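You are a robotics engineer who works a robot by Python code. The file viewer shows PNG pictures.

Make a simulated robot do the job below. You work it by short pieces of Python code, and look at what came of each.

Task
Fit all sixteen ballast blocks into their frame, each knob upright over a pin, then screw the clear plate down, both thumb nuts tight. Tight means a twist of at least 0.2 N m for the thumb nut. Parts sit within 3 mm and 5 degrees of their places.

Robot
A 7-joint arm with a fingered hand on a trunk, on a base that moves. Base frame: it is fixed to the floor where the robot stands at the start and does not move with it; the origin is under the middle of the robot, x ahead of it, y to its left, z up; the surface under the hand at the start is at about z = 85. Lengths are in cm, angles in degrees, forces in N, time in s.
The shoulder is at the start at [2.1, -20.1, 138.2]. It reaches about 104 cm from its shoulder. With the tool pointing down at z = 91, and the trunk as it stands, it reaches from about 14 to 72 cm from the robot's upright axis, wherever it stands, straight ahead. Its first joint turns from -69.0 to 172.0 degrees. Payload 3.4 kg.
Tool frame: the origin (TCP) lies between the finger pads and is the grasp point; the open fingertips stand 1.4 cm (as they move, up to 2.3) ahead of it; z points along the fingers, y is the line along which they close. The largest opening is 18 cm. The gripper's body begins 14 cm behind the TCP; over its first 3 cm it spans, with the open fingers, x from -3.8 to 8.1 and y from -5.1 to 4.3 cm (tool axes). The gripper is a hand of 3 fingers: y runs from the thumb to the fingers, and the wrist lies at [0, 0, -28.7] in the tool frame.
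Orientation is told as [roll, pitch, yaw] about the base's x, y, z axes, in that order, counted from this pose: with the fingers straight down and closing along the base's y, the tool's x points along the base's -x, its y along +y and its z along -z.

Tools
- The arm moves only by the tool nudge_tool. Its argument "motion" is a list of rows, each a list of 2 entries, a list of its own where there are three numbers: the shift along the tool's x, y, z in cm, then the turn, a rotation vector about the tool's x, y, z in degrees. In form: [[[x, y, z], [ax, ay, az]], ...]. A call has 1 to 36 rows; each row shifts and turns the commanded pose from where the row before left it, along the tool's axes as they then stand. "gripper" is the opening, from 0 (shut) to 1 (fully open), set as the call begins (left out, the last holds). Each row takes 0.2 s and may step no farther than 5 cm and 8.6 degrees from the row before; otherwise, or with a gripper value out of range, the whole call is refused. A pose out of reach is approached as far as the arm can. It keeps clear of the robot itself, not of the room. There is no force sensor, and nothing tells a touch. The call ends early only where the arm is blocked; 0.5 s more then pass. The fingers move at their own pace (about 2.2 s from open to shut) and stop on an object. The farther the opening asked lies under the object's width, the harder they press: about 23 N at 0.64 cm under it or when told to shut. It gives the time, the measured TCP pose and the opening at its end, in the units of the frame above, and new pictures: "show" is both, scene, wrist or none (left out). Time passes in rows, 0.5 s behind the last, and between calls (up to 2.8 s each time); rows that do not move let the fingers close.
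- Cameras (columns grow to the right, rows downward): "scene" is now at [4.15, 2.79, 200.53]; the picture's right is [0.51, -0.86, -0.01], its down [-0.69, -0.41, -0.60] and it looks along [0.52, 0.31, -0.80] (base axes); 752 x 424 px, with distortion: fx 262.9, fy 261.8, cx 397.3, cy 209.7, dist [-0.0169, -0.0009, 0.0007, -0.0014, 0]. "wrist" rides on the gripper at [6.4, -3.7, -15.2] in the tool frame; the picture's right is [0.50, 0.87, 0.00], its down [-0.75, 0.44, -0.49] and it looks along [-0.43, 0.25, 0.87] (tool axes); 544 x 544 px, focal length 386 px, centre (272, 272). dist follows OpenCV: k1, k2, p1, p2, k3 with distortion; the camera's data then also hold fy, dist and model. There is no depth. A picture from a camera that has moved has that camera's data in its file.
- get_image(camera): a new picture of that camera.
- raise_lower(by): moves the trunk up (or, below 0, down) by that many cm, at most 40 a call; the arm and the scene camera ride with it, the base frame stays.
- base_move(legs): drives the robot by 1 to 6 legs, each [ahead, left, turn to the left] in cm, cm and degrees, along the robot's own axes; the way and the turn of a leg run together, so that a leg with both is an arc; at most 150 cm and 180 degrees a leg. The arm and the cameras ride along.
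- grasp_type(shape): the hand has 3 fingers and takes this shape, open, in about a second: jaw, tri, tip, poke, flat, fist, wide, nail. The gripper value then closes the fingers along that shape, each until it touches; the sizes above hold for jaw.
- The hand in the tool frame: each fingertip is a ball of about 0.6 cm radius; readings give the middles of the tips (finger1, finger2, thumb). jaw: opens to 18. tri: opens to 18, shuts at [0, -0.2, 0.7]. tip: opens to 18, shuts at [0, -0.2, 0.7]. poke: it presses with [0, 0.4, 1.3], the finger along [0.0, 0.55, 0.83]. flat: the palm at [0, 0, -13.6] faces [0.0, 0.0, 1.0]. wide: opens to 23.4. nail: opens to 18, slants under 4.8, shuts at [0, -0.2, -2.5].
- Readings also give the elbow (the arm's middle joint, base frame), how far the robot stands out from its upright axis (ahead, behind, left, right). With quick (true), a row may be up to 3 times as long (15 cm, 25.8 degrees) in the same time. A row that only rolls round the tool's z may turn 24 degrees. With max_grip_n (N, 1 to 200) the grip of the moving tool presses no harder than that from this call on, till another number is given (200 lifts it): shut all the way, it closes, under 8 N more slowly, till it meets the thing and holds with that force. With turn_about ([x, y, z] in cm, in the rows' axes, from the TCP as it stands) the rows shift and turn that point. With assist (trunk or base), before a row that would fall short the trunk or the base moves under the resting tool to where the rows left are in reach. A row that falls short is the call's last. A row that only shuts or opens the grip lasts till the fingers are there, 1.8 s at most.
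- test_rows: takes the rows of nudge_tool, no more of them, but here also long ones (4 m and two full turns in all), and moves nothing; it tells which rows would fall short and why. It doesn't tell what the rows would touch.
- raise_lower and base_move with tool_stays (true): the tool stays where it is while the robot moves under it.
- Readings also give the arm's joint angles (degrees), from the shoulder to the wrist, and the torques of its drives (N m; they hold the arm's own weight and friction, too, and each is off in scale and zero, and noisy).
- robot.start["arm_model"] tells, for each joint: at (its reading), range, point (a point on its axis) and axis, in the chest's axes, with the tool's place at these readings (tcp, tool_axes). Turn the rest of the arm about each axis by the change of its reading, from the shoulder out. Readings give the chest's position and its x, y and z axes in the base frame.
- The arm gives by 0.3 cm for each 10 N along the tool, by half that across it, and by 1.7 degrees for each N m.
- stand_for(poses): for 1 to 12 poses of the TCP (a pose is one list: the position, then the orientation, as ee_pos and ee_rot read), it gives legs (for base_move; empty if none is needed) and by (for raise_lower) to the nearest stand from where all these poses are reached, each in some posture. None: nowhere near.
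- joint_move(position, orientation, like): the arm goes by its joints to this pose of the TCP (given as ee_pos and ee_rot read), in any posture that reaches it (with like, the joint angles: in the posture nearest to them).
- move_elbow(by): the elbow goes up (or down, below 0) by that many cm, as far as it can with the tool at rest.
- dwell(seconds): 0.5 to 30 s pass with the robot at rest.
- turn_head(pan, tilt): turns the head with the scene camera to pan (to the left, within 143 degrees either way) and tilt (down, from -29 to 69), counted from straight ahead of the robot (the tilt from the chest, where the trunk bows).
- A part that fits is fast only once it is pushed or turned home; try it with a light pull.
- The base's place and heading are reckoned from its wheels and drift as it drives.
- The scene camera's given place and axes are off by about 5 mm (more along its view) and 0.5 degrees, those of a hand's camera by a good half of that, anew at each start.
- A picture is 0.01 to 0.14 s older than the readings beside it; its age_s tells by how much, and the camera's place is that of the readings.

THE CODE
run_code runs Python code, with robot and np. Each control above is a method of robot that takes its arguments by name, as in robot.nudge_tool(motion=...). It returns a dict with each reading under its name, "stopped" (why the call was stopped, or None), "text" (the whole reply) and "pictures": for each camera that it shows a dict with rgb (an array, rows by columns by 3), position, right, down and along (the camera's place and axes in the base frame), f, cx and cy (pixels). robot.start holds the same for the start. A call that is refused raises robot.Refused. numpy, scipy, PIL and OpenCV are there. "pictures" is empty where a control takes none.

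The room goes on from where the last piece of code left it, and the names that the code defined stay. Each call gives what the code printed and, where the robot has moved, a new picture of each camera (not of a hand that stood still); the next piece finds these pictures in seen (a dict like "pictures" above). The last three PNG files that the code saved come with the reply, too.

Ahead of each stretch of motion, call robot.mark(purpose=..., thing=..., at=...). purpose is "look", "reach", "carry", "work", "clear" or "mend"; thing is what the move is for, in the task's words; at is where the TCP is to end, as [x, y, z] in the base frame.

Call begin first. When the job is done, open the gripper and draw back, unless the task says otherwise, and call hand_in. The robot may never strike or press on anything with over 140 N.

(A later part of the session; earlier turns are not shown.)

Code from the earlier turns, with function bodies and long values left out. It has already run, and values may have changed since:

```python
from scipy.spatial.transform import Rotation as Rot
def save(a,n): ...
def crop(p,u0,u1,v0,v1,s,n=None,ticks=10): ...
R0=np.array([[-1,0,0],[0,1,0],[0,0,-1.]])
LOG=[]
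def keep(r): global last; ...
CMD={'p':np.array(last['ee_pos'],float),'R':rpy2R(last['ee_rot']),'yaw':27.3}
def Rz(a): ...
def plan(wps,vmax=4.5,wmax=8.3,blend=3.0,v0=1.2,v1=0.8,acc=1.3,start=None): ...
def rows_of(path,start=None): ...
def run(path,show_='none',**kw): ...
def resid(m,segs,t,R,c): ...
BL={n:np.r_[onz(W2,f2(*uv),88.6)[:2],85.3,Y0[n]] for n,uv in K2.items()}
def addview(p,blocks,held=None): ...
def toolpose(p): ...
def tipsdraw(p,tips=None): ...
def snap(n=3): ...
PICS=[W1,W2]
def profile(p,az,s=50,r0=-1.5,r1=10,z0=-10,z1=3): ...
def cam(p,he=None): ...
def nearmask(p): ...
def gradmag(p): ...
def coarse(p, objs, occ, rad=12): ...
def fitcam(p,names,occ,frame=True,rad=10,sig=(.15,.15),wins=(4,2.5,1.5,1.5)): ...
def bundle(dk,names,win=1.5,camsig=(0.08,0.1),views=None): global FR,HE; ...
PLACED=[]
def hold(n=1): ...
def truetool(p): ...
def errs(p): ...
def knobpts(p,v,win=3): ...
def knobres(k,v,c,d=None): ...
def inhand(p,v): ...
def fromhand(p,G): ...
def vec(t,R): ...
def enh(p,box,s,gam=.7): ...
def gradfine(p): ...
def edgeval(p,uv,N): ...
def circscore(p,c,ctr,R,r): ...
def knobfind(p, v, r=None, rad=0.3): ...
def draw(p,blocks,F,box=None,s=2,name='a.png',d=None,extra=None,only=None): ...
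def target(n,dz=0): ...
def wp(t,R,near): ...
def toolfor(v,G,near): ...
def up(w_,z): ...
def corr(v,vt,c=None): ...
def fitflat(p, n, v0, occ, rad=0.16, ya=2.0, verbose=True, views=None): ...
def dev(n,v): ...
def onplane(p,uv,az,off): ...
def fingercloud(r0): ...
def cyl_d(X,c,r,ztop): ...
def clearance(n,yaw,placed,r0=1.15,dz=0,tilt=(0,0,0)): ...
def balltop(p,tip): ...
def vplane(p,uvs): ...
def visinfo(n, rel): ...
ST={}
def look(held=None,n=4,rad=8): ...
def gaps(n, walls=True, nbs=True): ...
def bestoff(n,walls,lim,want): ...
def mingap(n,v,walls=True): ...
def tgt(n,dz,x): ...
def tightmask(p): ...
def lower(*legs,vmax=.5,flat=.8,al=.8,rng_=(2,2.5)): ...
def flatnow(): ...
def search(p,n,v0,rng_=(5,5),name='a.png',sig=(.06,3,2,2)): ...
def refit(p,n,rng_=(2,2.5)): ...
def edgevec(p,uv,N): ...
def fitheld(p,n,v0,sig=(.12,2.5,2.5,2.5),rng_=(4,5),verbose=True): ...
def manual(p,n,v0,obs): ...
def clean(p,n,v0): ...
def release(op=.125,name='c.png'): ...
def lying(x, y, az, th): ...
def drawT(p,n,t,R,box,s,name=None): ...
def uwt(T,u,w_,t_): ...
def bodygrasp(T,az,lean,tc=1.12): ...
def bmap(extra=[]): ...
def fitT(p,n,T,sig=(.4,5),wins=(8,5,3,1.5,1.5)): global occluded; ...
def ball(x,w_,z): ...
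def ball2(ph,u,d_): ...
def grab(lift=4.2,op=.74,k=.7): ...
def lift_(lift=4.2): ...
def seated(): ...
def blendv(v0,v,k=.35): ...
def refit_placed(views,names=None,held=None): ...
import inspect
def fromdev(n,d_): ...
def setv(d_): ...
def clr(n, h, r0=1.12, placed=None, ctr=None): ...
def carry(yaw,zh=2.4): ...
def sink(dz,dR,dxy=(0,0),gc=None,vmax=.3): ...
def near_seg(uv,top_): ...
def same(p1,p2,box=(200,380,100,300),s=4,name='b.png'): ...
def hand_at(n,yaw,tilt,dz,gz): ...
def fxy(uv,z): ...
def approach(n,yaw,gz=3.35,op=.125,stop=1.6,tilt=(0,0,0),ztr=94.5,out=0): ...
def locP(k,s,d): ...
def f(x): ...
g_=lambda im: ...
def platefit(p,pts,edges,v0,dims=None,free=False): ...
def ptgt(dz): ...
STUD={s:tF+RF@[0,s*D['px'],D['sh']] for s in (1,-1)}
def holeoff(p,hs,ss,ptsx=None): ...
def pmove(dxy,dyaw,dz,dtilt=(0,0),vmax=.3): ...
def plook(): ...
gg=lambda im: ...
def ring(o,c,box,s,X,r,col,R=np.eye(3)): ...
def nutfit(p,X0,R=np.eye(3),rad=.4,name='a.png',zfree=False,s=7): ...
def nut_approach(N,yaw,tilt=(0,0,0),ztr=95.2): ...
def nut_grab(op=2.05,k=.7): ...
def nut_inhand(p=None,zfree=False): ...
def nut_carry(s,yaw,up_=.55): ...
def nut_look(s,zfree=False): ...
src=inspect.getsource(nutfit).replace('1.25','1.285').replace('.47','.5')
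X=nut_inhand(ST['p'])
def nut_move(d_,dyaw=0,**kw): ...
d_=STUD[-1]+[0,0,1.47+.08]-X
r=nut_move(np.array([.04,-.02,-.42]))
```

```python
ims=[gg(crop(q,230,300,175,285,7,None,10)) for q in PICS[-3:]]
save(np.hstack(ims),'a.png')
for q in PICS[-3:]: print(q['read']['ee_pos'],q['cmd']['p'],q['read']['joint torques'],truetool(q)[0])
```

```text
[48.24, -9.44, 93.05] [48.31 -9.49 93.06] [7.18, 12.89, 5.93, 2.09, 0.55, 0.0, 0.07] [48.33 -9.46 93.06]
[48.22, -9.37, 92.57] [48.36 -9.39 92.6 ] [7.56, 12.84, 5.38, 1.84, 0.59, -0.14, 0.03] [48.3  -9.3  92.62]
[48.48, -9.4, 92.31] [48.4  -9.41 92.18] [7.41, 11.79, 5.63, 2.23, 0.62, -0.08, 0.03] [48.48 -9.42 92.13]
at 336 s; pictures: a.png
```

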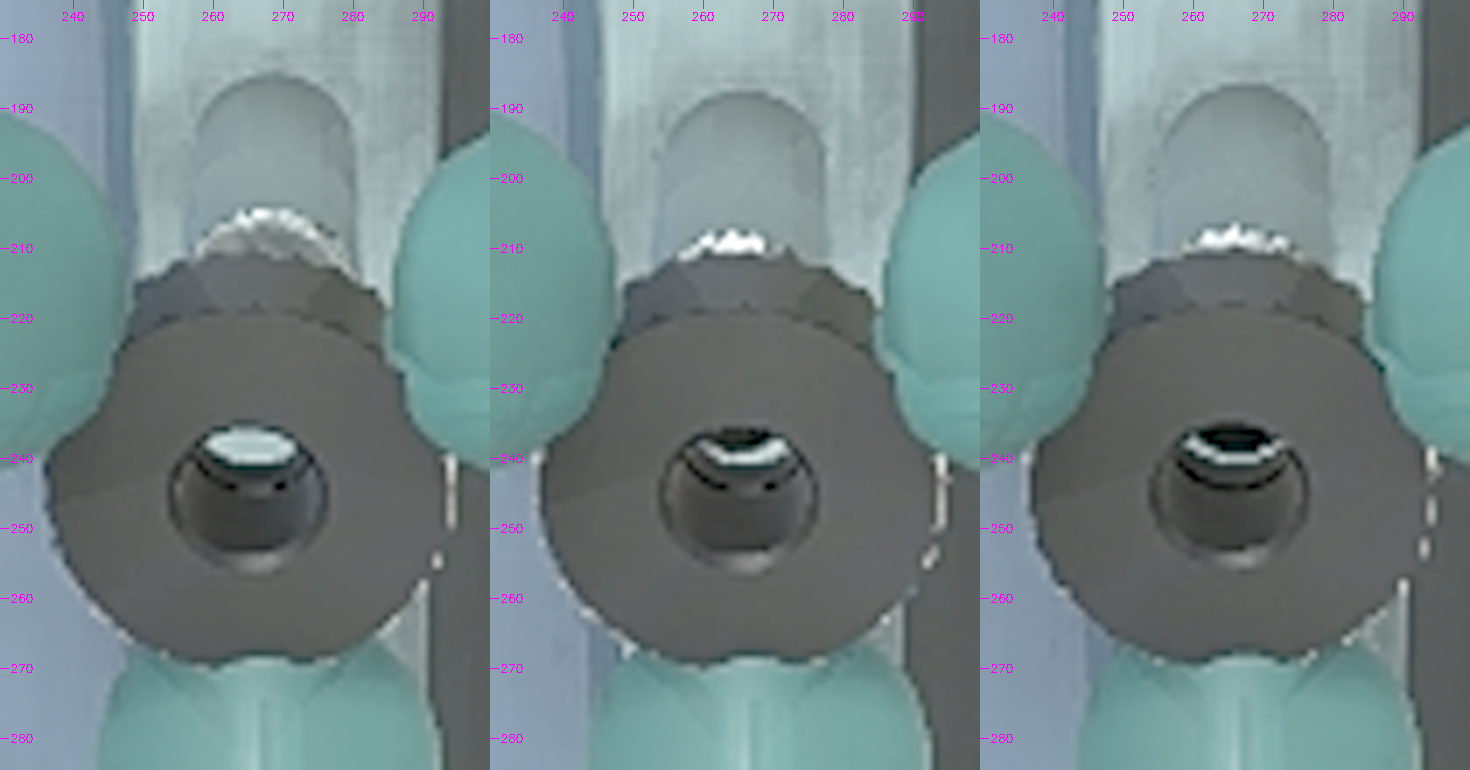

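```python
def ramp(total,vmax=22,v0=7,acc=6):
    n=1
    while True:
        s=np.minimum(np.minimum(v0+acc*np.arange(n),v0+acc*np.arange(n)[::-1]),vmax)
        if s.sum()>=abs(total): return s*total/s.sum()
        n+=1
def twist(total,about=(0,0,0),feed=0,vmax=22,v0=7,acc=6,**kw):
    # positive = clockwise seen from above; the point 'about' (tool frame) stays on its vertical line
    a=np.cumsum(ramp(total,vmax,v0,acc)); c0=CMD['p']+CMD['R']@np.array(about); path=[]
    for x in a:
        R=Rz(-x)@CMD['R']; path.append((c0-[0,0,feed*x/total]-R@np.array(about),R,CMD['yaw']-x))
    return run(path,quick=True,**kw)
r=twist(322,(-.13,-.17,0),feed=.1,vmax=16,v0=5,acc=3); print(r['fingertips'],r['joint torques'],r["joints allow a turn about the tool's z of"]); nut_look(-1)
```

```text
t 341.7 pos [48.29, -9.4, 92.01] rot [0.1, 0.2, 12.7] err [ 0.01  0.08 -0.07] [ 0.05  0.22 -0.3 ] open 2.58 q [-12.7, 90.6, -18.6, 128.0, -110.2, 65.6, 147.0]
[[1.17, 0.67, 0.6], [-1.36, 0.71, 0.57], [0.07, -1.74, 0.54]] [5.63, 15.67, 5.87, 2.6, 0.86, -0.13, 0.06] [20.0, -360.0]
(array([ 0.12, -0.1 , -0.06,  0.09, -0.37,  0.08]), 383, np.float64(0.33))
true-cmd [-0.02  0.14  0.05] [-0.14  0.17 -0.4 ]
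nut in hand [-0.08 -0.13  0.12] at [48.37 -9.46 92.01]
nut top - stud top [-0.11  0.11  1.09]
at 342 s; pictures: scene, wrist, a.png
```

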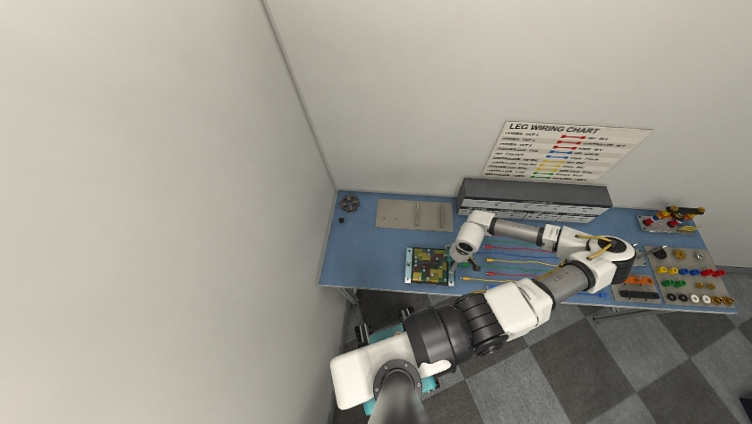

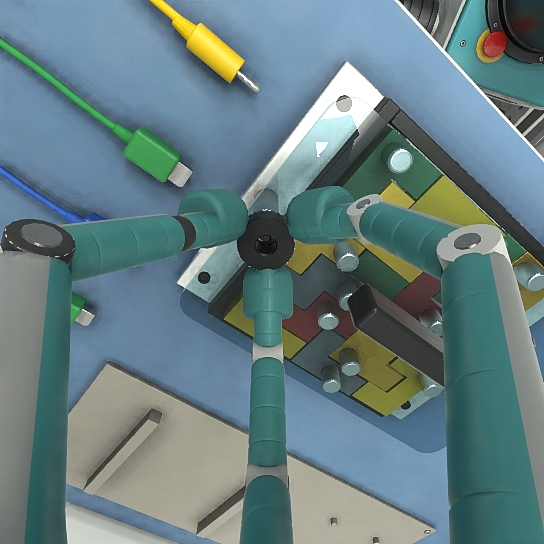

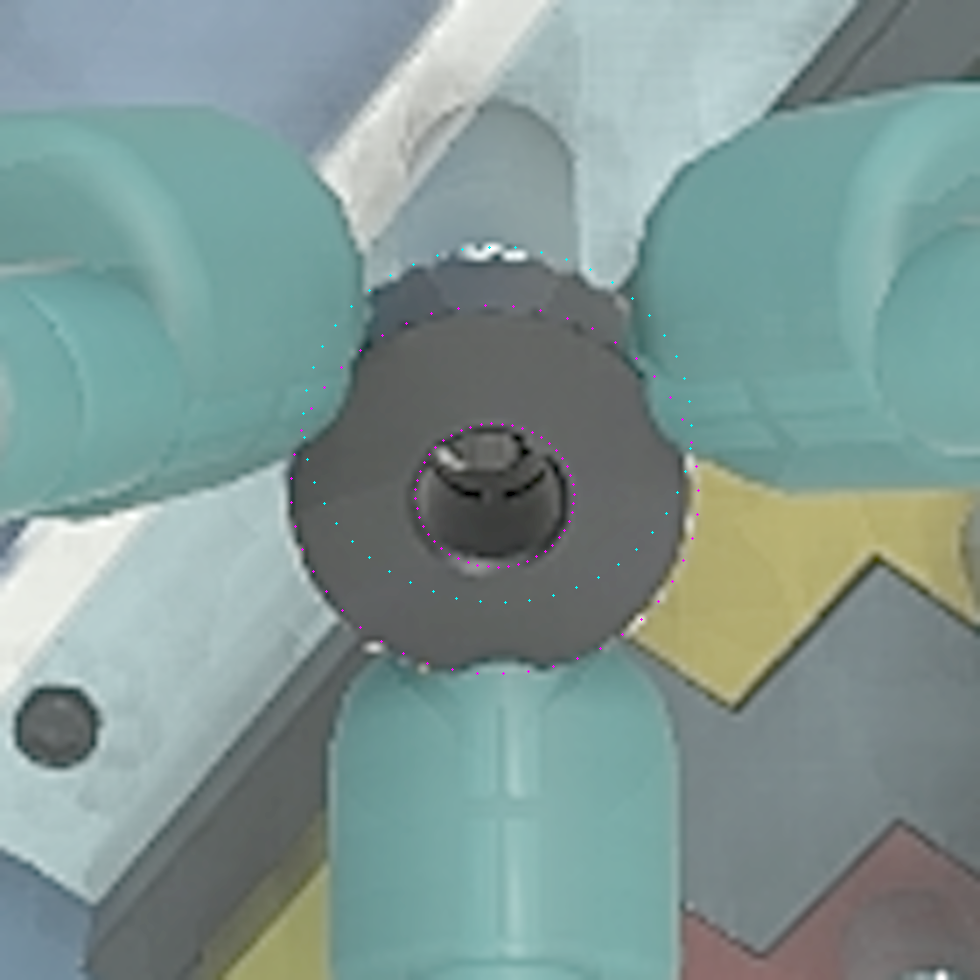

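```python
def rewind(s,yaw,z,off=(.02,.06),op=3.6):
    tot=yaw-CMD['yaw']; a=np.cumsum(ramp(tot,24,12,8)); p0=CMD['p'].copy(); p1=np.r_[STUD[s][:2]-off,z]
    path=hold()+[(p0+(p1-p0)*min(1,(i+1)/3),Rz(x)@CMD['R'],CMD['yaw']+x) for i,x in enumerate(a)]
    return run(path,quick=True,gripper=op/18)
def nut_free(s,ztop):
    p=snap(6); tightmask(p); print(fitcam(p,PLACED,dict(BL),rad=6)); tt,RR=truetool(p); print('true-cmd',tt-CMD['p'])
    X=nutfit(p,np.r_[STUD[s][:2],ztop],rad=.3,name=None); c=cam(p); d_=X-c['position']; d_/=np.linalg.norm(d_)
    # height from the known axis
    k=((STUD[s][:2]-X[:2])@d_[:2])/(d_[:2]@d_[:2]); Y=X+d_*k; print('nut top over stud top',round(Y[2]-STUD[s][2],3),'side',(Y-STUD[s])[:2].round(3),'in hand',RR.T@(Y-tt))
    ST['p']=p; save(gg(crop(p,215,325,175,295,8,None,10)),'a.png'); return Y
r=rewind(-1,338,92.1); Y=nut_free(-1,92.0)
```

```text
t 346.4 pos [48.48, -9.46, 92.16] rot [-0.1, -0.1, -22.4] err [0.03 0.17 0.06] [-0.13 -0.05 -0.4 ] open 3.47 q [-37.2, 106.1, -2.2, 127.9, -106.7, 50.8, -171.0]
(array([-0.15, -0.03, -0.  , -0.06,  0.24,  0.32]), 655, np.float64(0.44))
true-cmd [ 0.03  0.08 -0.01]
nut top over stud top 0.858 side [-0.    0.01] in hand [ 0.01 -0.02  0.3 ]
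at 346 s; pictures: scene, wrist, a.png
```

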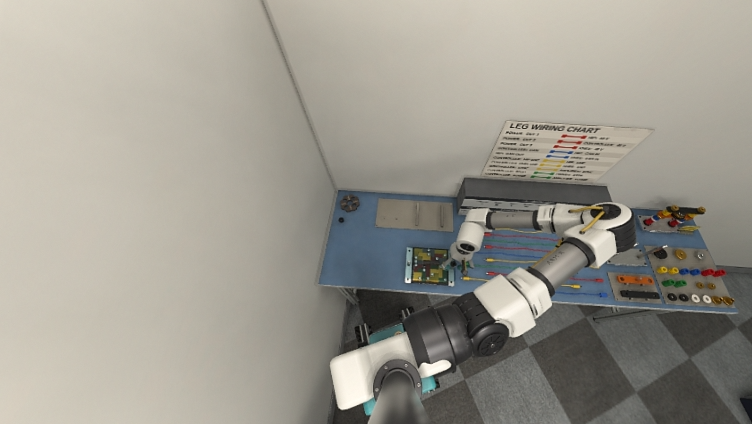

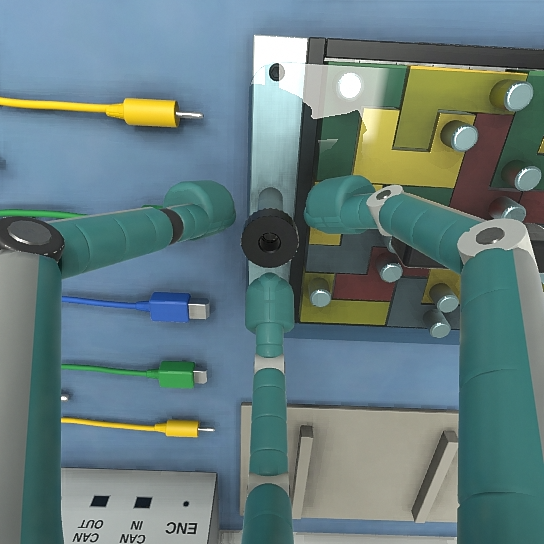

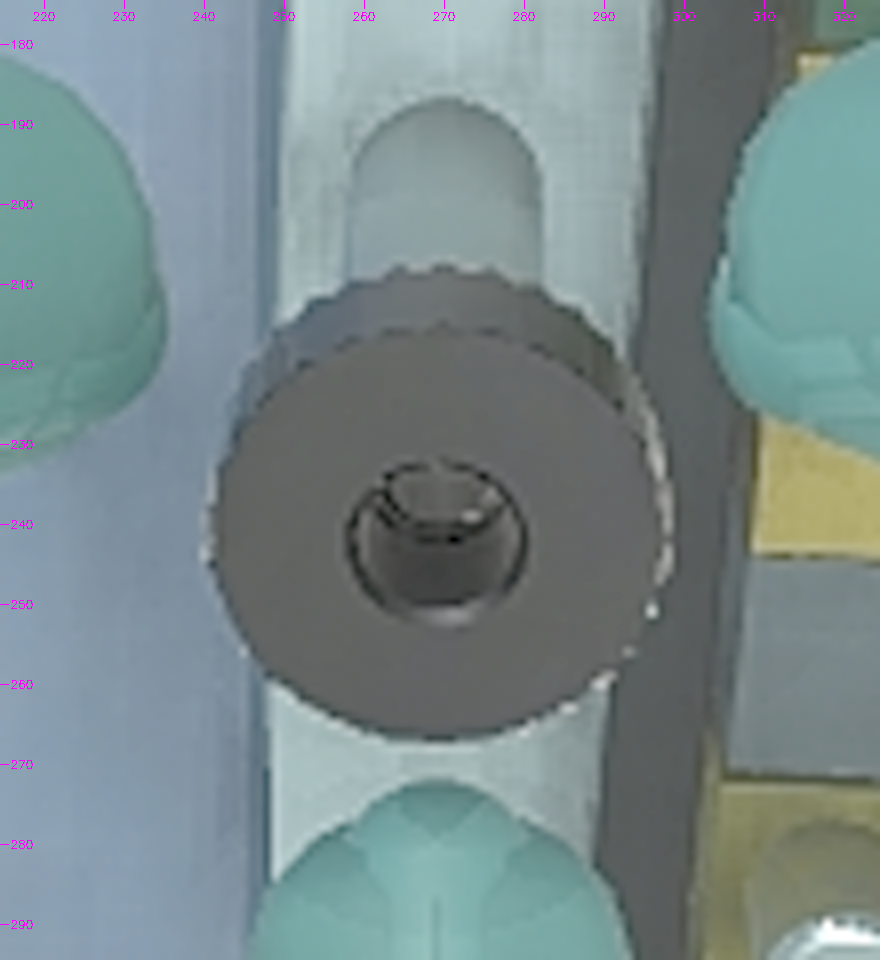

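```python
def stroke(total,z,feed,op=2.05,vmax=22,v0=7,acc=6):
    p0=CMD['p'].copy(); p0[2]=z; a=np.cumsum(ramp(total,vmax,v0,acc))
    path=([(p0,CMD['R'],CMD['yaw'])] if abs(z-CMD['p'][2])>1e-6 else [])
    if path: run(path)
    path=hold()+[(p0-[0,0,feed*x/total],Rz(-x)@CMD['R'],CMD['yaw']-x) for x in a]
    r=run(path,quick=True,gripper=op/18,max_grip_n=200); print(r['fingertips'],r['joint torques']); return r
r=stroke(330,CMD['p'][2]-.15,.15)
p=snap(6); save(gg(crop(p,215,325,175,295,8,None,10)),'a.png')
```

```text
t 346.9 pos [48.31, -9.64, 91.97] rot [-0.1, 0.0, -22.4] err [-0.14 -0.01  0.02] [-0.09  0.04 -0.4 ] open 3.47 q [-37.8, 105.8, -1.7, 127.9, -106.9, 50.8, -171.0]
t 351.7 pos [48.35, -9.59, 91.89] rot [0.2, 0.0, 8.0] err [-0.1   0.04  0.09] [ 0.2   0.03 -0.  ] open 2.25 q [-12.6, 91.3, -19.3, 127.9, -110.3, 64.5, 152.0]
[[1.46, 0.9, 0.72], [-1.41, 0.91, 0.71], [-0.04, -1.66, 0.72]] [6.24, 14.48, 6.17, 2.94, 1.0, -0.28, 0.02]
at 352 s; pictures: scene, wrist, a.png
```

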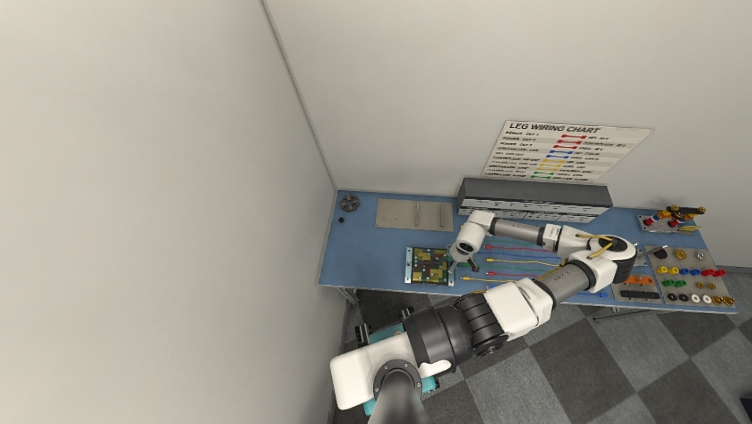

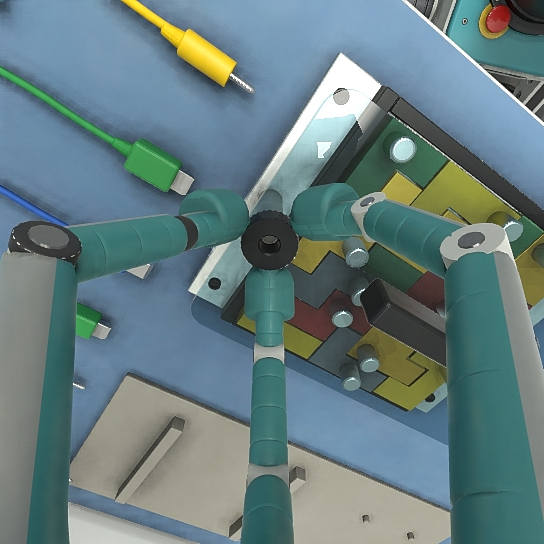

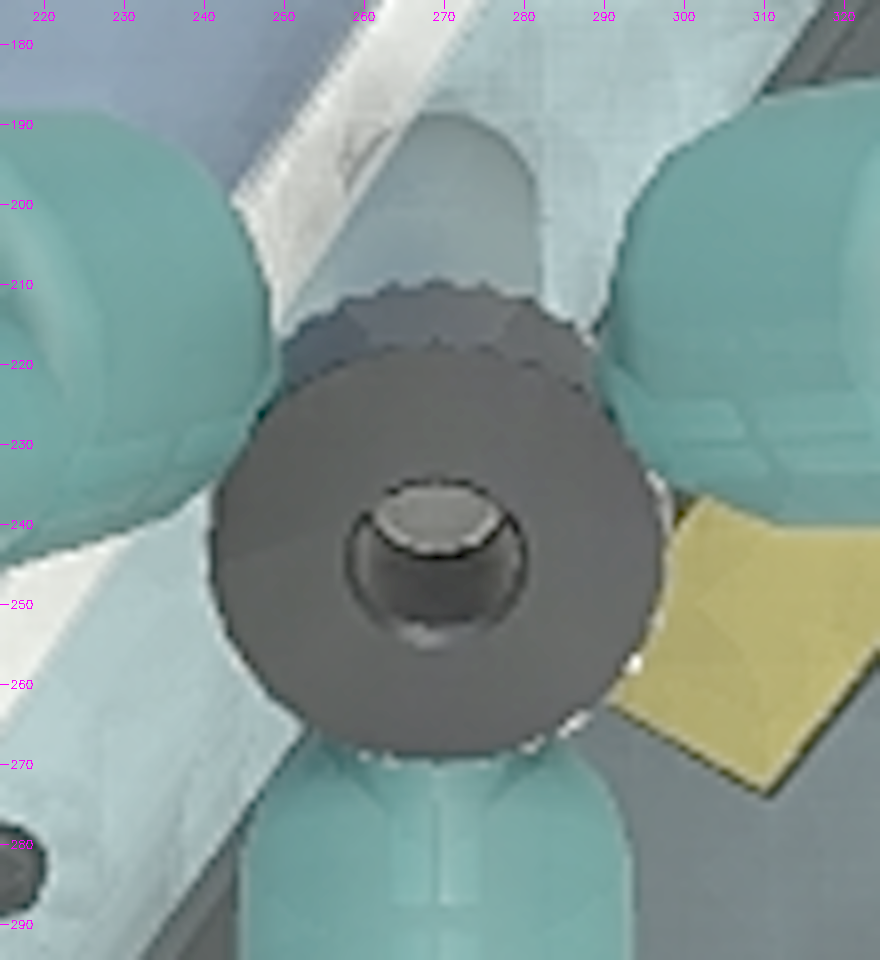

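```python
ims=[]
for k in range(2):
    rewind(-1,331,CMD['p'][2]); p=snap(4); ims.append(gg(crop(p,235,305,200,280,10,None,10)))
    stroke(331,CMD['p'][2],.115)
p=snap(4); ims.append(gg(crop(p,235,305,200,280,10,None,10))); save(np.hstack(ims[1:]),'a.png')
```

```text
t 356.4 pos [48.35, -9.55, 91.89] rot [0.0, -0.1, -29.3] err [-0.1   0.08  0.09] [-0.05 -0.09 -0.3 ] open 3.53 q [-35.4, 99.5, -0.7, 127.9, -108.4, 56.9, -166.7]
t 361.2 pos [48.39, -9.61, 91.65] rot [0.2, 0.1, -0.5] err [-0.06  0.02 -0.03] [ 0.2  0.1 -0.5] open 2.55 q [-13.9, 90.7, -17.9, 127.8, -110.6, 65.0, 160.3]
[[1.34, 0.79, 0.61], [-1.37, 0.82, 0.69], [-0.03, -1.56, 0.58]] [5.5, 14.63, 5.27, 4.26, 1.5, -0.3, 0.07]
t 366.1 pos [48.32, -9.6, 91.76] rot [0.0, 0.2, -29.0] err [-0.13  0.03  0.08] [0.1  0.17 0.  ] open 3.7 q [-38.6, 102.7, 0.0, 127.4, -107.8, 53.2, -165.8]
t 371.0 pos [48.45, -9.68, 91.41] rot [0.1, 0.0, -0.1] err [-0.   -0.05 -0.16] [ 0.1 -0.  -0.1] open 2.59 q [-18.9, 90.1, -13.2, 127.4, -110.9, 65.0, 159.5]
[[1.4, 0.79, 0.61], [-1.39, 0.85, 0.54], [0.02, -1.56, 0.49]] [6.06, 14.64, 6.1, 3.55, 1.07, -0.42, 0.06]
at 371 s; pictures: scene, wrist, a.png
```

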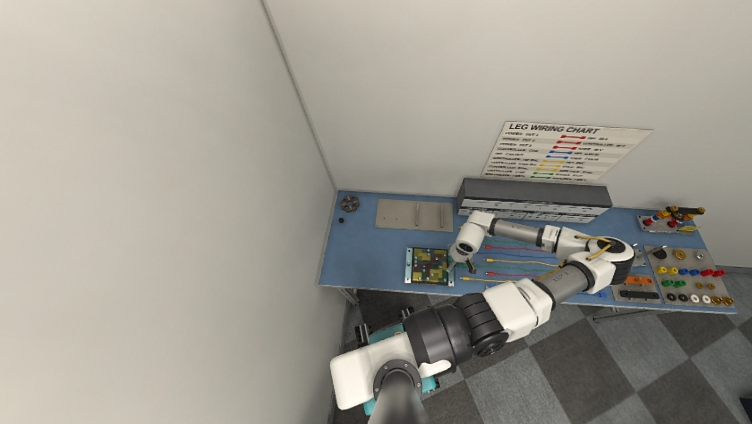

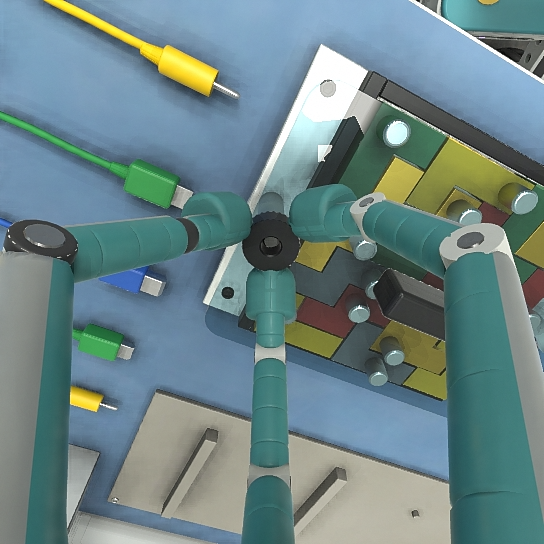

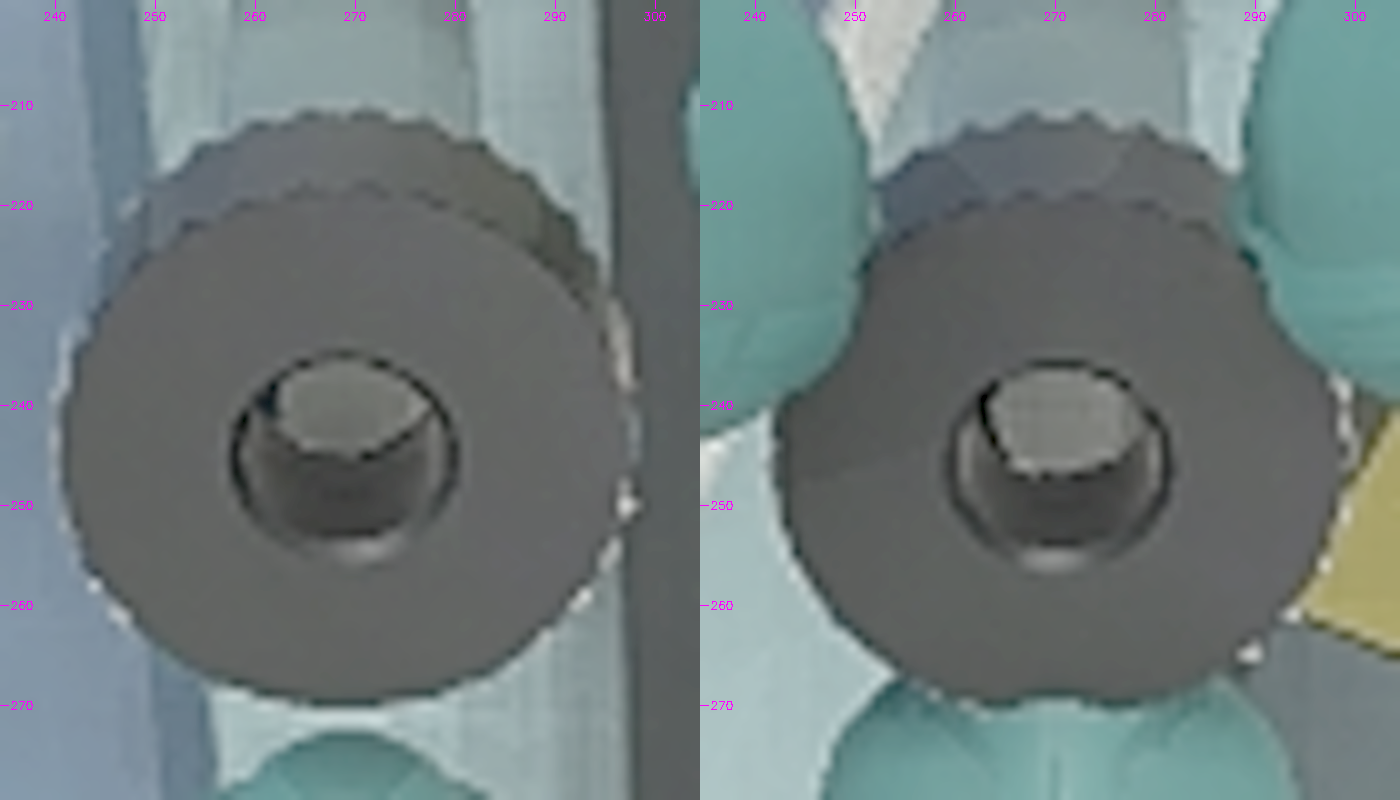

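```python
def part(total,feed,vmax=22,**kw):
    p0=CMD['p'].copy(); a=np.cumsum(ramp(total,vmax,8,7))
    r=run((hold() if 'gripper' in kw else [])+[(p0-[0,0,feed*x/total],Rz(-x)@CMD['R'],CMD['yaw']-x) for x in a],quick=True,**kw)
    T=np.array(r['fingertips']); az=(np.degrees(np.arctan2(T[:,1],T[:,0]))-[30,150,-90]+180)%360-180
    print('   wrist torque',r['joint torques'][6],'tips',T.tolist(),'twist',az.round(1)); return r['joint torques'][6],az.mean()
rewind(-1,331,CMD['p'][2])
for k in range(3):
    tq,tw=part(110,.038,**(dict(gripper=2.0/18,max_grip_n=200) if k==0 else {}))
    if abs(tq)>.17 or abs(tw)>8: break
p=snap(4); save(gg(crop(p,215,325,175,295,8,None,10)),'a.png')
```

```text
t 375.7 pos [48.46, -9.56, 91.44] rot [-0.1, 0.2, -28.9] err [ 0.01  0.07 -0.13] [0.01 0.22 0.1 ] open 3.46 q [-40.7, 105.0, 0.7, 127.1, -107.6, 51.0, -164.5]
t 378.5 pos [48.41, -9.57, 91.51] rot [-0.3, 0.0, -139.6] err [-0.04  0.06 -0.02] [ 0.23  0.2  -0.6 ] open 2.36 q [-30.3, 91.7, -2.7, 127.3, -110.4, 63.1, -60.4]
   wrist torque 0.11 tips [[1.41, 0.92, 0.78], [-1.39, 0.65, 0.65], [-0.06, -1.61, 0.58]] twist [ 3.1  4.9 -2.1]
t 380.5 pos [48.39, -9.53, 91.47] rot [0.0, -0.3, 110.5] err [-0.06  0.1  -0.02] [ 0.28  0.11 -0.5 ] open 2.38 q [-24.3, 90.2, -7.9, 127.3, -111.0, 64.7, 48.9]
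   wrist torque 0.05 tips [[1.39, 0.79, 0.74], [-1.42, 0.74, 0.7], [0.08, -1.7, 0.53]] twist [-0.4  2.5  2.7]
t 382.4 pos [48.37, -9.53, 91.39] rot [0.0, 0.1, 1.0] err [-0.08  0.1  -0.07] [-0.   0.1  0. ] open 2.38 q [-20.7, 89.3, -11.1, 127.4, -111.4, 65.8, 158.5]
   wrist torque 0.06 tips [[1.39, 0.79, 0.74], [-1.37, 0.86, 0.78], [0.08, -1.7, 0.53]] twist [-0.4 -2.1  2.7]
at 382 s; pictures: scene, wrist, a.png
```

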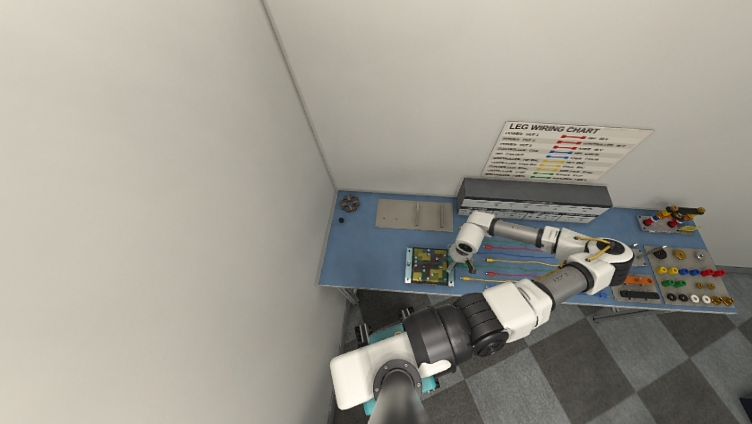

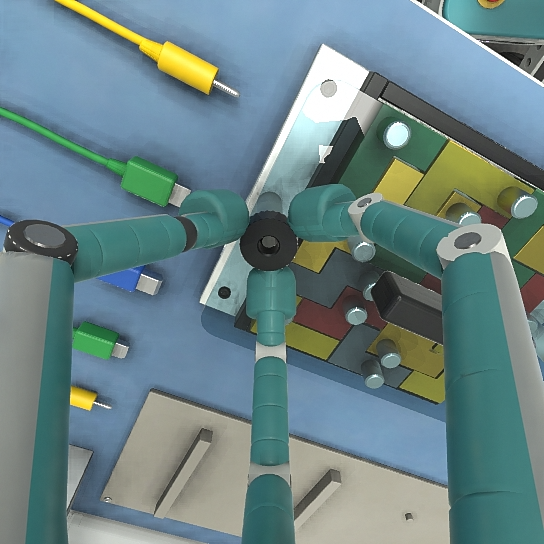

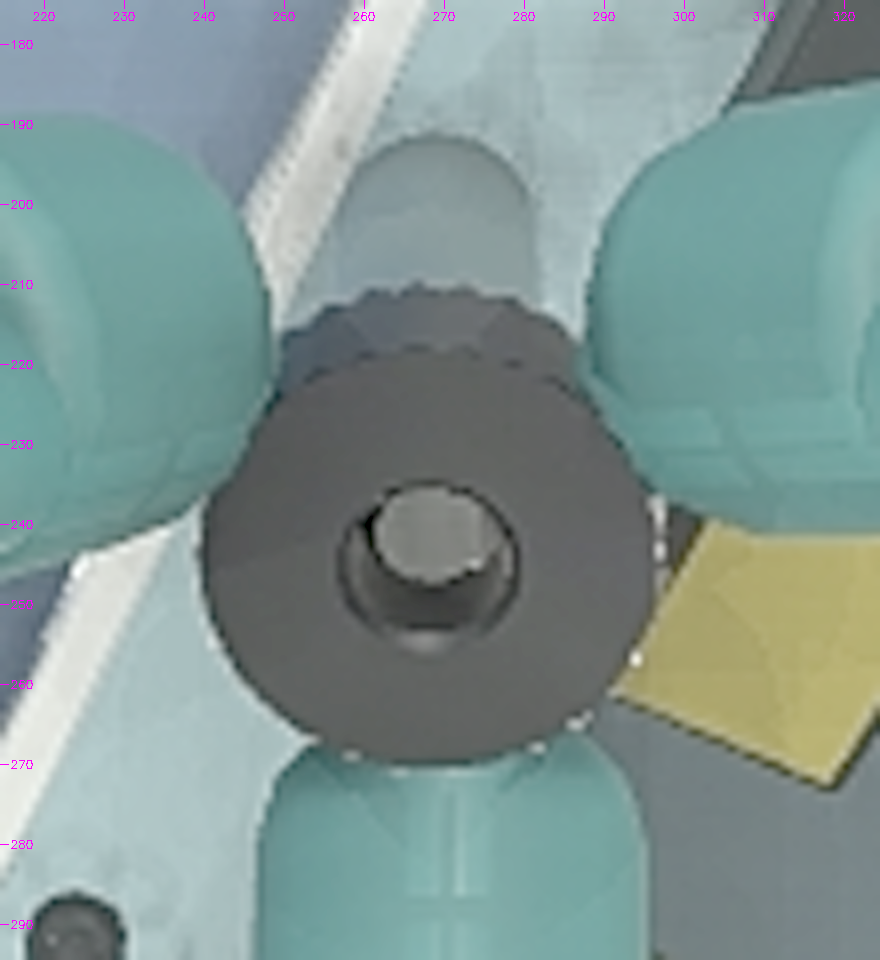

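```python
rewind(-1,331,CMD['p'][2])
for k in range(4):
    tq,tw=part(82,.025,**(dict(gripper=1.7/18,max_grip_n=200) if k==0 else {}))
    if abs(tq-.06)>.12 or abs(tw)>7: break
p=snap(4); save(gg(crop(p,215,325,175,295,8,None,10)),'a.png')
```

```text
t 387.3 pos [48.41, -9.47, 91.39] rot [0.0, 0.0, -29.2] err [-0.04  0.16 -0.07] [ 0.   0.  -0.2] open 3.47 q [-16.0, 90.1, -15.9, 127.6, -110.9, 65.2, -171.2]
t 389.9 pos [48.3, -9.52, 91.32] rot [-0.4, 0.1, -111.4] err [-0.15  0.11 -0.11] [ 0.24  0.34 -0.4 ] open 2.28 q [-14.1, 89.9, -17.9, 127.3, -110.7, 65.1, -89.4]
   wrist torque 0.01 tips [[1.44, 0.85, 0.61], [-1.49, 0.87, 0.61], [0.0, -1.38, 0.62]] twist [ 0.6 -0.3  0. ]
t 391.7 pos [48.49, -9.45, 91.34] rot [-0.2, -0.2, 167.1] err [ 0.04  0.18 -0.07] [0.24 0.15 0.1 ] open 2.28 q [-12.5, 89.9, -19.5, 127.1, -110.8, 64.9, -7.8]
   wrist torque 0.1 tips [[1.55, 0.67, 0.6], [-1.34, 0.84, 0.7], [0.0, -1.38, 0.62]] twist [-6.6 -2.1  0. ]
t 393.4 pos [48.46, -10.14, 91.15] rot [0.1, 0.6, 84.8] err [ 0.01 -0.51 -0.23] [-0.59  0.15 -0.2 ] open 2.03 q [-10.8, 89.5, -20.9, 127.2, -111.4, 66.5, 74.6]
   wrist torque 0.18 tips [[0.87, -0.28, 0.35], [-0.79, 1.75, 0.68], [-0.04, -1.4, 0.64]] twist [-47.8 -35.7  -1.6]
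at 393 s; pictures: scene, wrist, a.png
```

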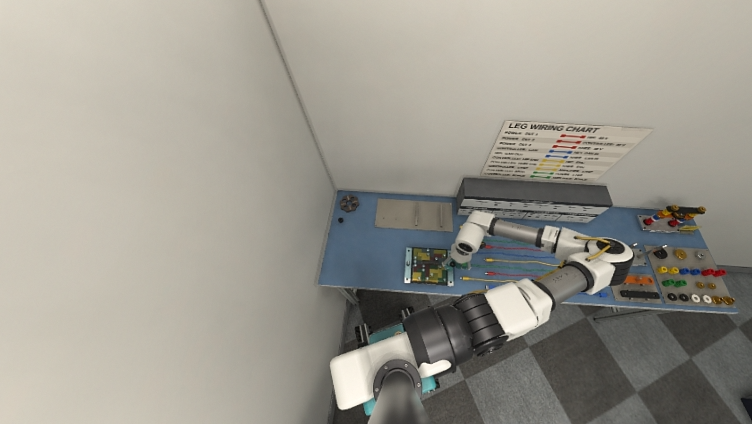

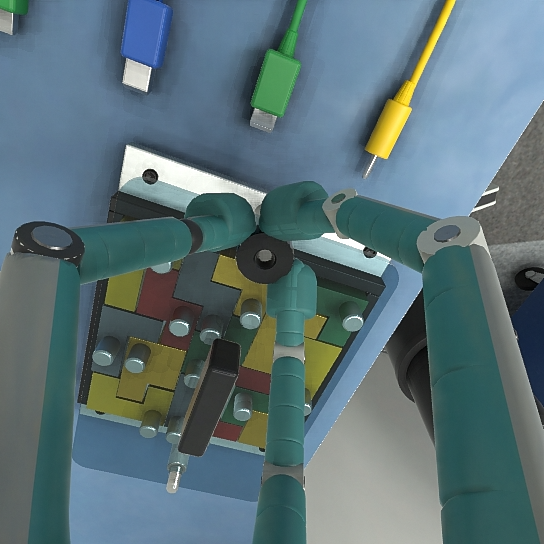

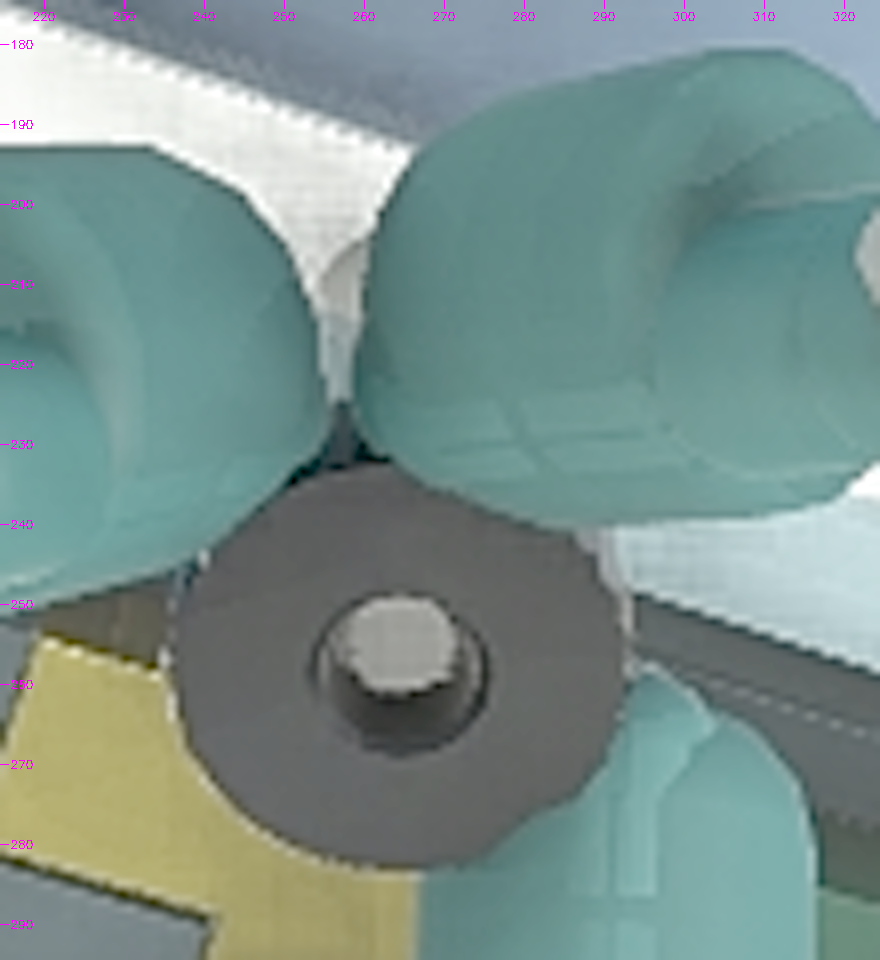

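```python
for r in LOG[-9:]: print(r['time_s'],r['ee_rot'][2],r['joint torques'],r['opening'])
g1=robot.get_image(camera='wrist'); print([k for k in g1.keys()]); print(g1['text'][:400])
```

```text
371.0 -0.1 [6.06, 14.64, 6.1, 3.55, 1.07, -0.42, 0.06] 2.59
375.7 -28.9 [8.17, 11.72, 5.3, 1.84, 0.53, 0.01, 0.04] 3.46
378.5 -139.6 [5.13, 14.19, 5.21, 3.27, 1.25, 0.66, 0.11] 2.36
380.5 110.5 [5.78, 15.03, 6.02, 2.71, 0.8, 0.19, 0.05] 2.38
382.4 1.0 [5.51, 15.16, 5.28, 3.91, 1.12, 0.11, 0.06] 2.38
387.3 -29.2 [5.46, 15.6, 5.84, 3.29, 0.64, -0.1, 0.05] 3.47
389.9 -111.4 [6.37, 16.5, 6.85, 2.06, 0.13, 0.04, 0.01] 2.28
391.7 167.1 [5.86, 17.16, 5.21, 2.09, 0.34, 0.84, 0.1] 2.28
393.4 84.8 [8.53, 11.24, 8.2, 6.6, 2.22, -2.68, 0.18] 2.03
['stopped', 'text', 'taken', 'pictures']
taken
at 393 s; pictures: none, as the robot has not moved
```

```python
def tstep(total,**kw):
    p0=CMD['p'].copy(); a=np.cumsum(ramp(total,8,8,0)) if total else []
    path=(hold() if 'gripper' in kw else [])+[(p0,Rz(-x)@CMD['R'],CMD['yaw']-x) for x in a]
    r=keep(robot.nudge_tool(motion=rows_of(path),**kw)); CMD.update(p=path[-1][0].copy(),R=path[-1][1],yaw=path[-1][2]); r['cmd']=dict(CMD)
    T=np.array(r['fingertips']); az=(np.degrees(np.arctan2(T[:,1],T[:,0]))-[30,150,-90]+180)%360-180
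    print('yaw %.0f'%CMD['yaw'],'tq',r['joint torques'][4:],'err',(np.array(r['ee_pos'])-CMD['p']).round(2),round((r['ee_rot'][2]-CMD['yaw']+180)%360-180,1),'open',r['opening'],'twist',az.round(0),'r',np.linalg.norm(T[:,:2],axis=1).round(2),'z',T[:,2],r['stopped'] or '')
    return r['joint torques'][6],az
CMD0=dict(CMD)
r=rewind(-1,135,91.42,off=(0,.1)); print(r['joint torques']); Y=nut_free(-1,91.3)
tstep(0,gripper=2.05/18,max_grip_n=200)
for k in range(5):
    tq,az=tstep(8)
    if np.ptp(az)>25: break
p=snap(4); save(gg(crop(p,215,325,175,295,8,None,10)),'b.png')
```

```text
t 395.8 pos [48.45, -9.76, 91.32] rot [0.4, 0.1, 134.8] err [-0.02 -0.09 -0.1 ] [-0.35  0.21 -0.2 ] open 3.68 q [-10.3, 89.4, -21.2, 127.3, -111.1, 66.3, 24.6]
[6.39, 15.77, 5.91, 2.6, 0.73, -0.15, 0.0]
(array([-0.1 , -0.1 ,  0.  , -0.28,  0.42,  0.14]), 437, np.float64(0.36))
true-cmd [-0.05  0.03 -0.1 ]
nut top over stud top 0.425 side [0.02 0.06] in hand [-0.05 -0.14 -0.03]
yaw 135 tq [1.06, -0.18, 0.02] err [ 0.01 -0.08 -0.13] -0.4 open 2.59 twist [1. 1. 1.] r [1.43 1.59 1.74] z [0.56 0.61 0.58] 
yaw 127 tq [0.49, -0.14, 0.19] err [-0.03 -0.05 -0.12] -0.1 open 2.61 twist [-7. -7. -1.] r [1.5  1.62 1.65] z [0.62 0.56 0.46] 
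yaw 119 tq [0.62, 0.15, 0.27] err [-0.04 -0.06 -0.1 ] 0.4 open 2.6 twist [-10. -12.  -1.] r [1.63 1.58 1.7 ] z [0.62 0.7  0.58] 
yaw 111 tq [0.66, 0.28, 0.32] err [-0.07  0.1  -0.15] 0.2 open 2.58 twist [-10.   3.  -1.] r [1.63 1.48 1.7 ] z [0.62 0.61 0.58] 
yaw 103 tq [0.5, -0.05, 0.28] err [-0.07  0.05 -0.13] 0.5 open 2.58 twist [11. -0. -1.] r [1.59 1.6  1.7 ] z [0.63 0.54 0.58] 
yaw 95 tq [0.56, -0.04, 0.27] err [-0.11  0.05 -0.12] 0.4 open 2.58 twist [-1. -7. -1.] r [1.52 1.58 1.7 ] z [0.7  0.71 0.58]
at 402 s; pictures: scene, wrist, a.png, b.png
```

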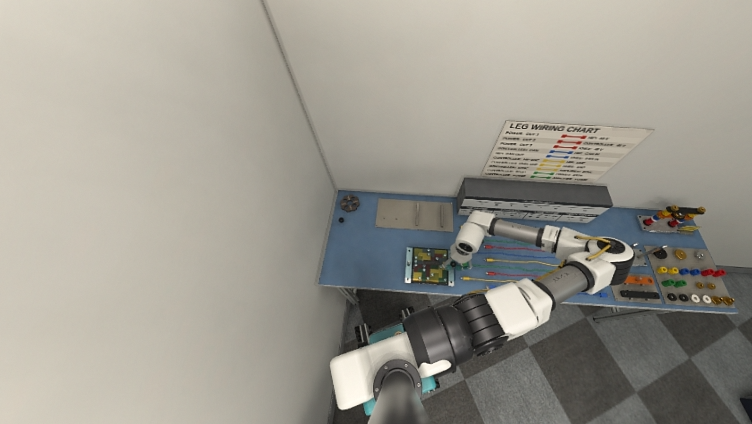

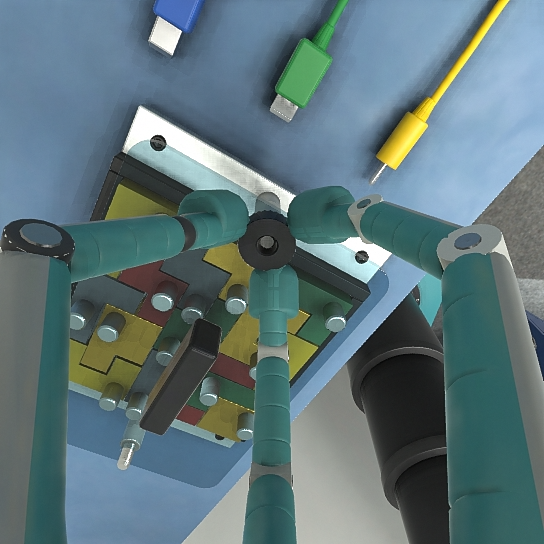

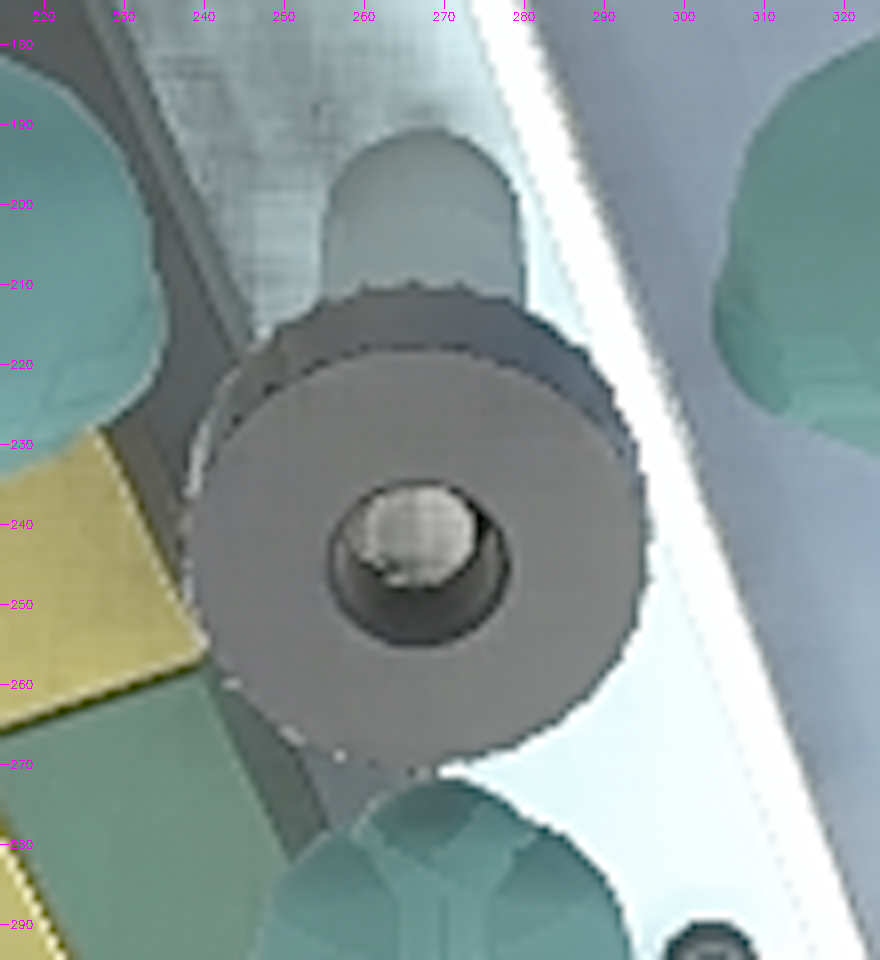

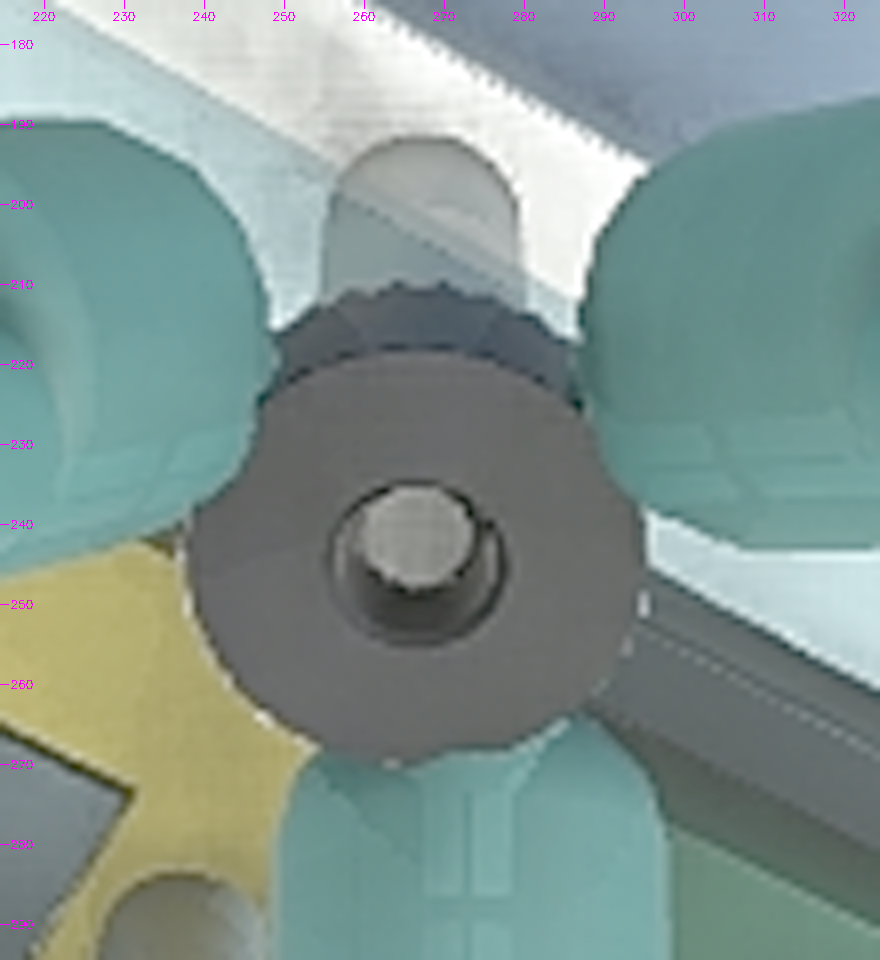

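```python
tstep(0,gripper=1.72/18,max_grip_n=200)
for k in range(4):
    tq,az=tstep(7)
    if np.ptp(az)>25 or tq>.42: break
p=snap(4); save(gg(crop(p,215,325,175,295,8,None,10)),'b.png')
```

```text
yaw 95 tq [0.51, -0.04, 0.23] err [-0.15  0.06 -0.08] 0.4 open 2.58 twist [-1. -7. -1.] r [1.52 1.57 1.7 ] z [0.7  0.56 0.58] 
yaw 88 tq [0.55, -0.59, 0.3] err [-0.14  0.09 -0.08] 0.3 open 2.59 twist [ -5. -11.   2.] r [1.57 1.52 1.56] z [0.6  0.6  0.48] 
yaw 81 tq [2.19, 0.96, 0.07] err [0.41 0.14 0.02] 0.3 open 1.92 twist [145.  96.  -2.] r [1.83 1.6  1.15] z [-0.65 -0.06  0.46]
at 405 s; pictures: scene, wrist, b.png
```

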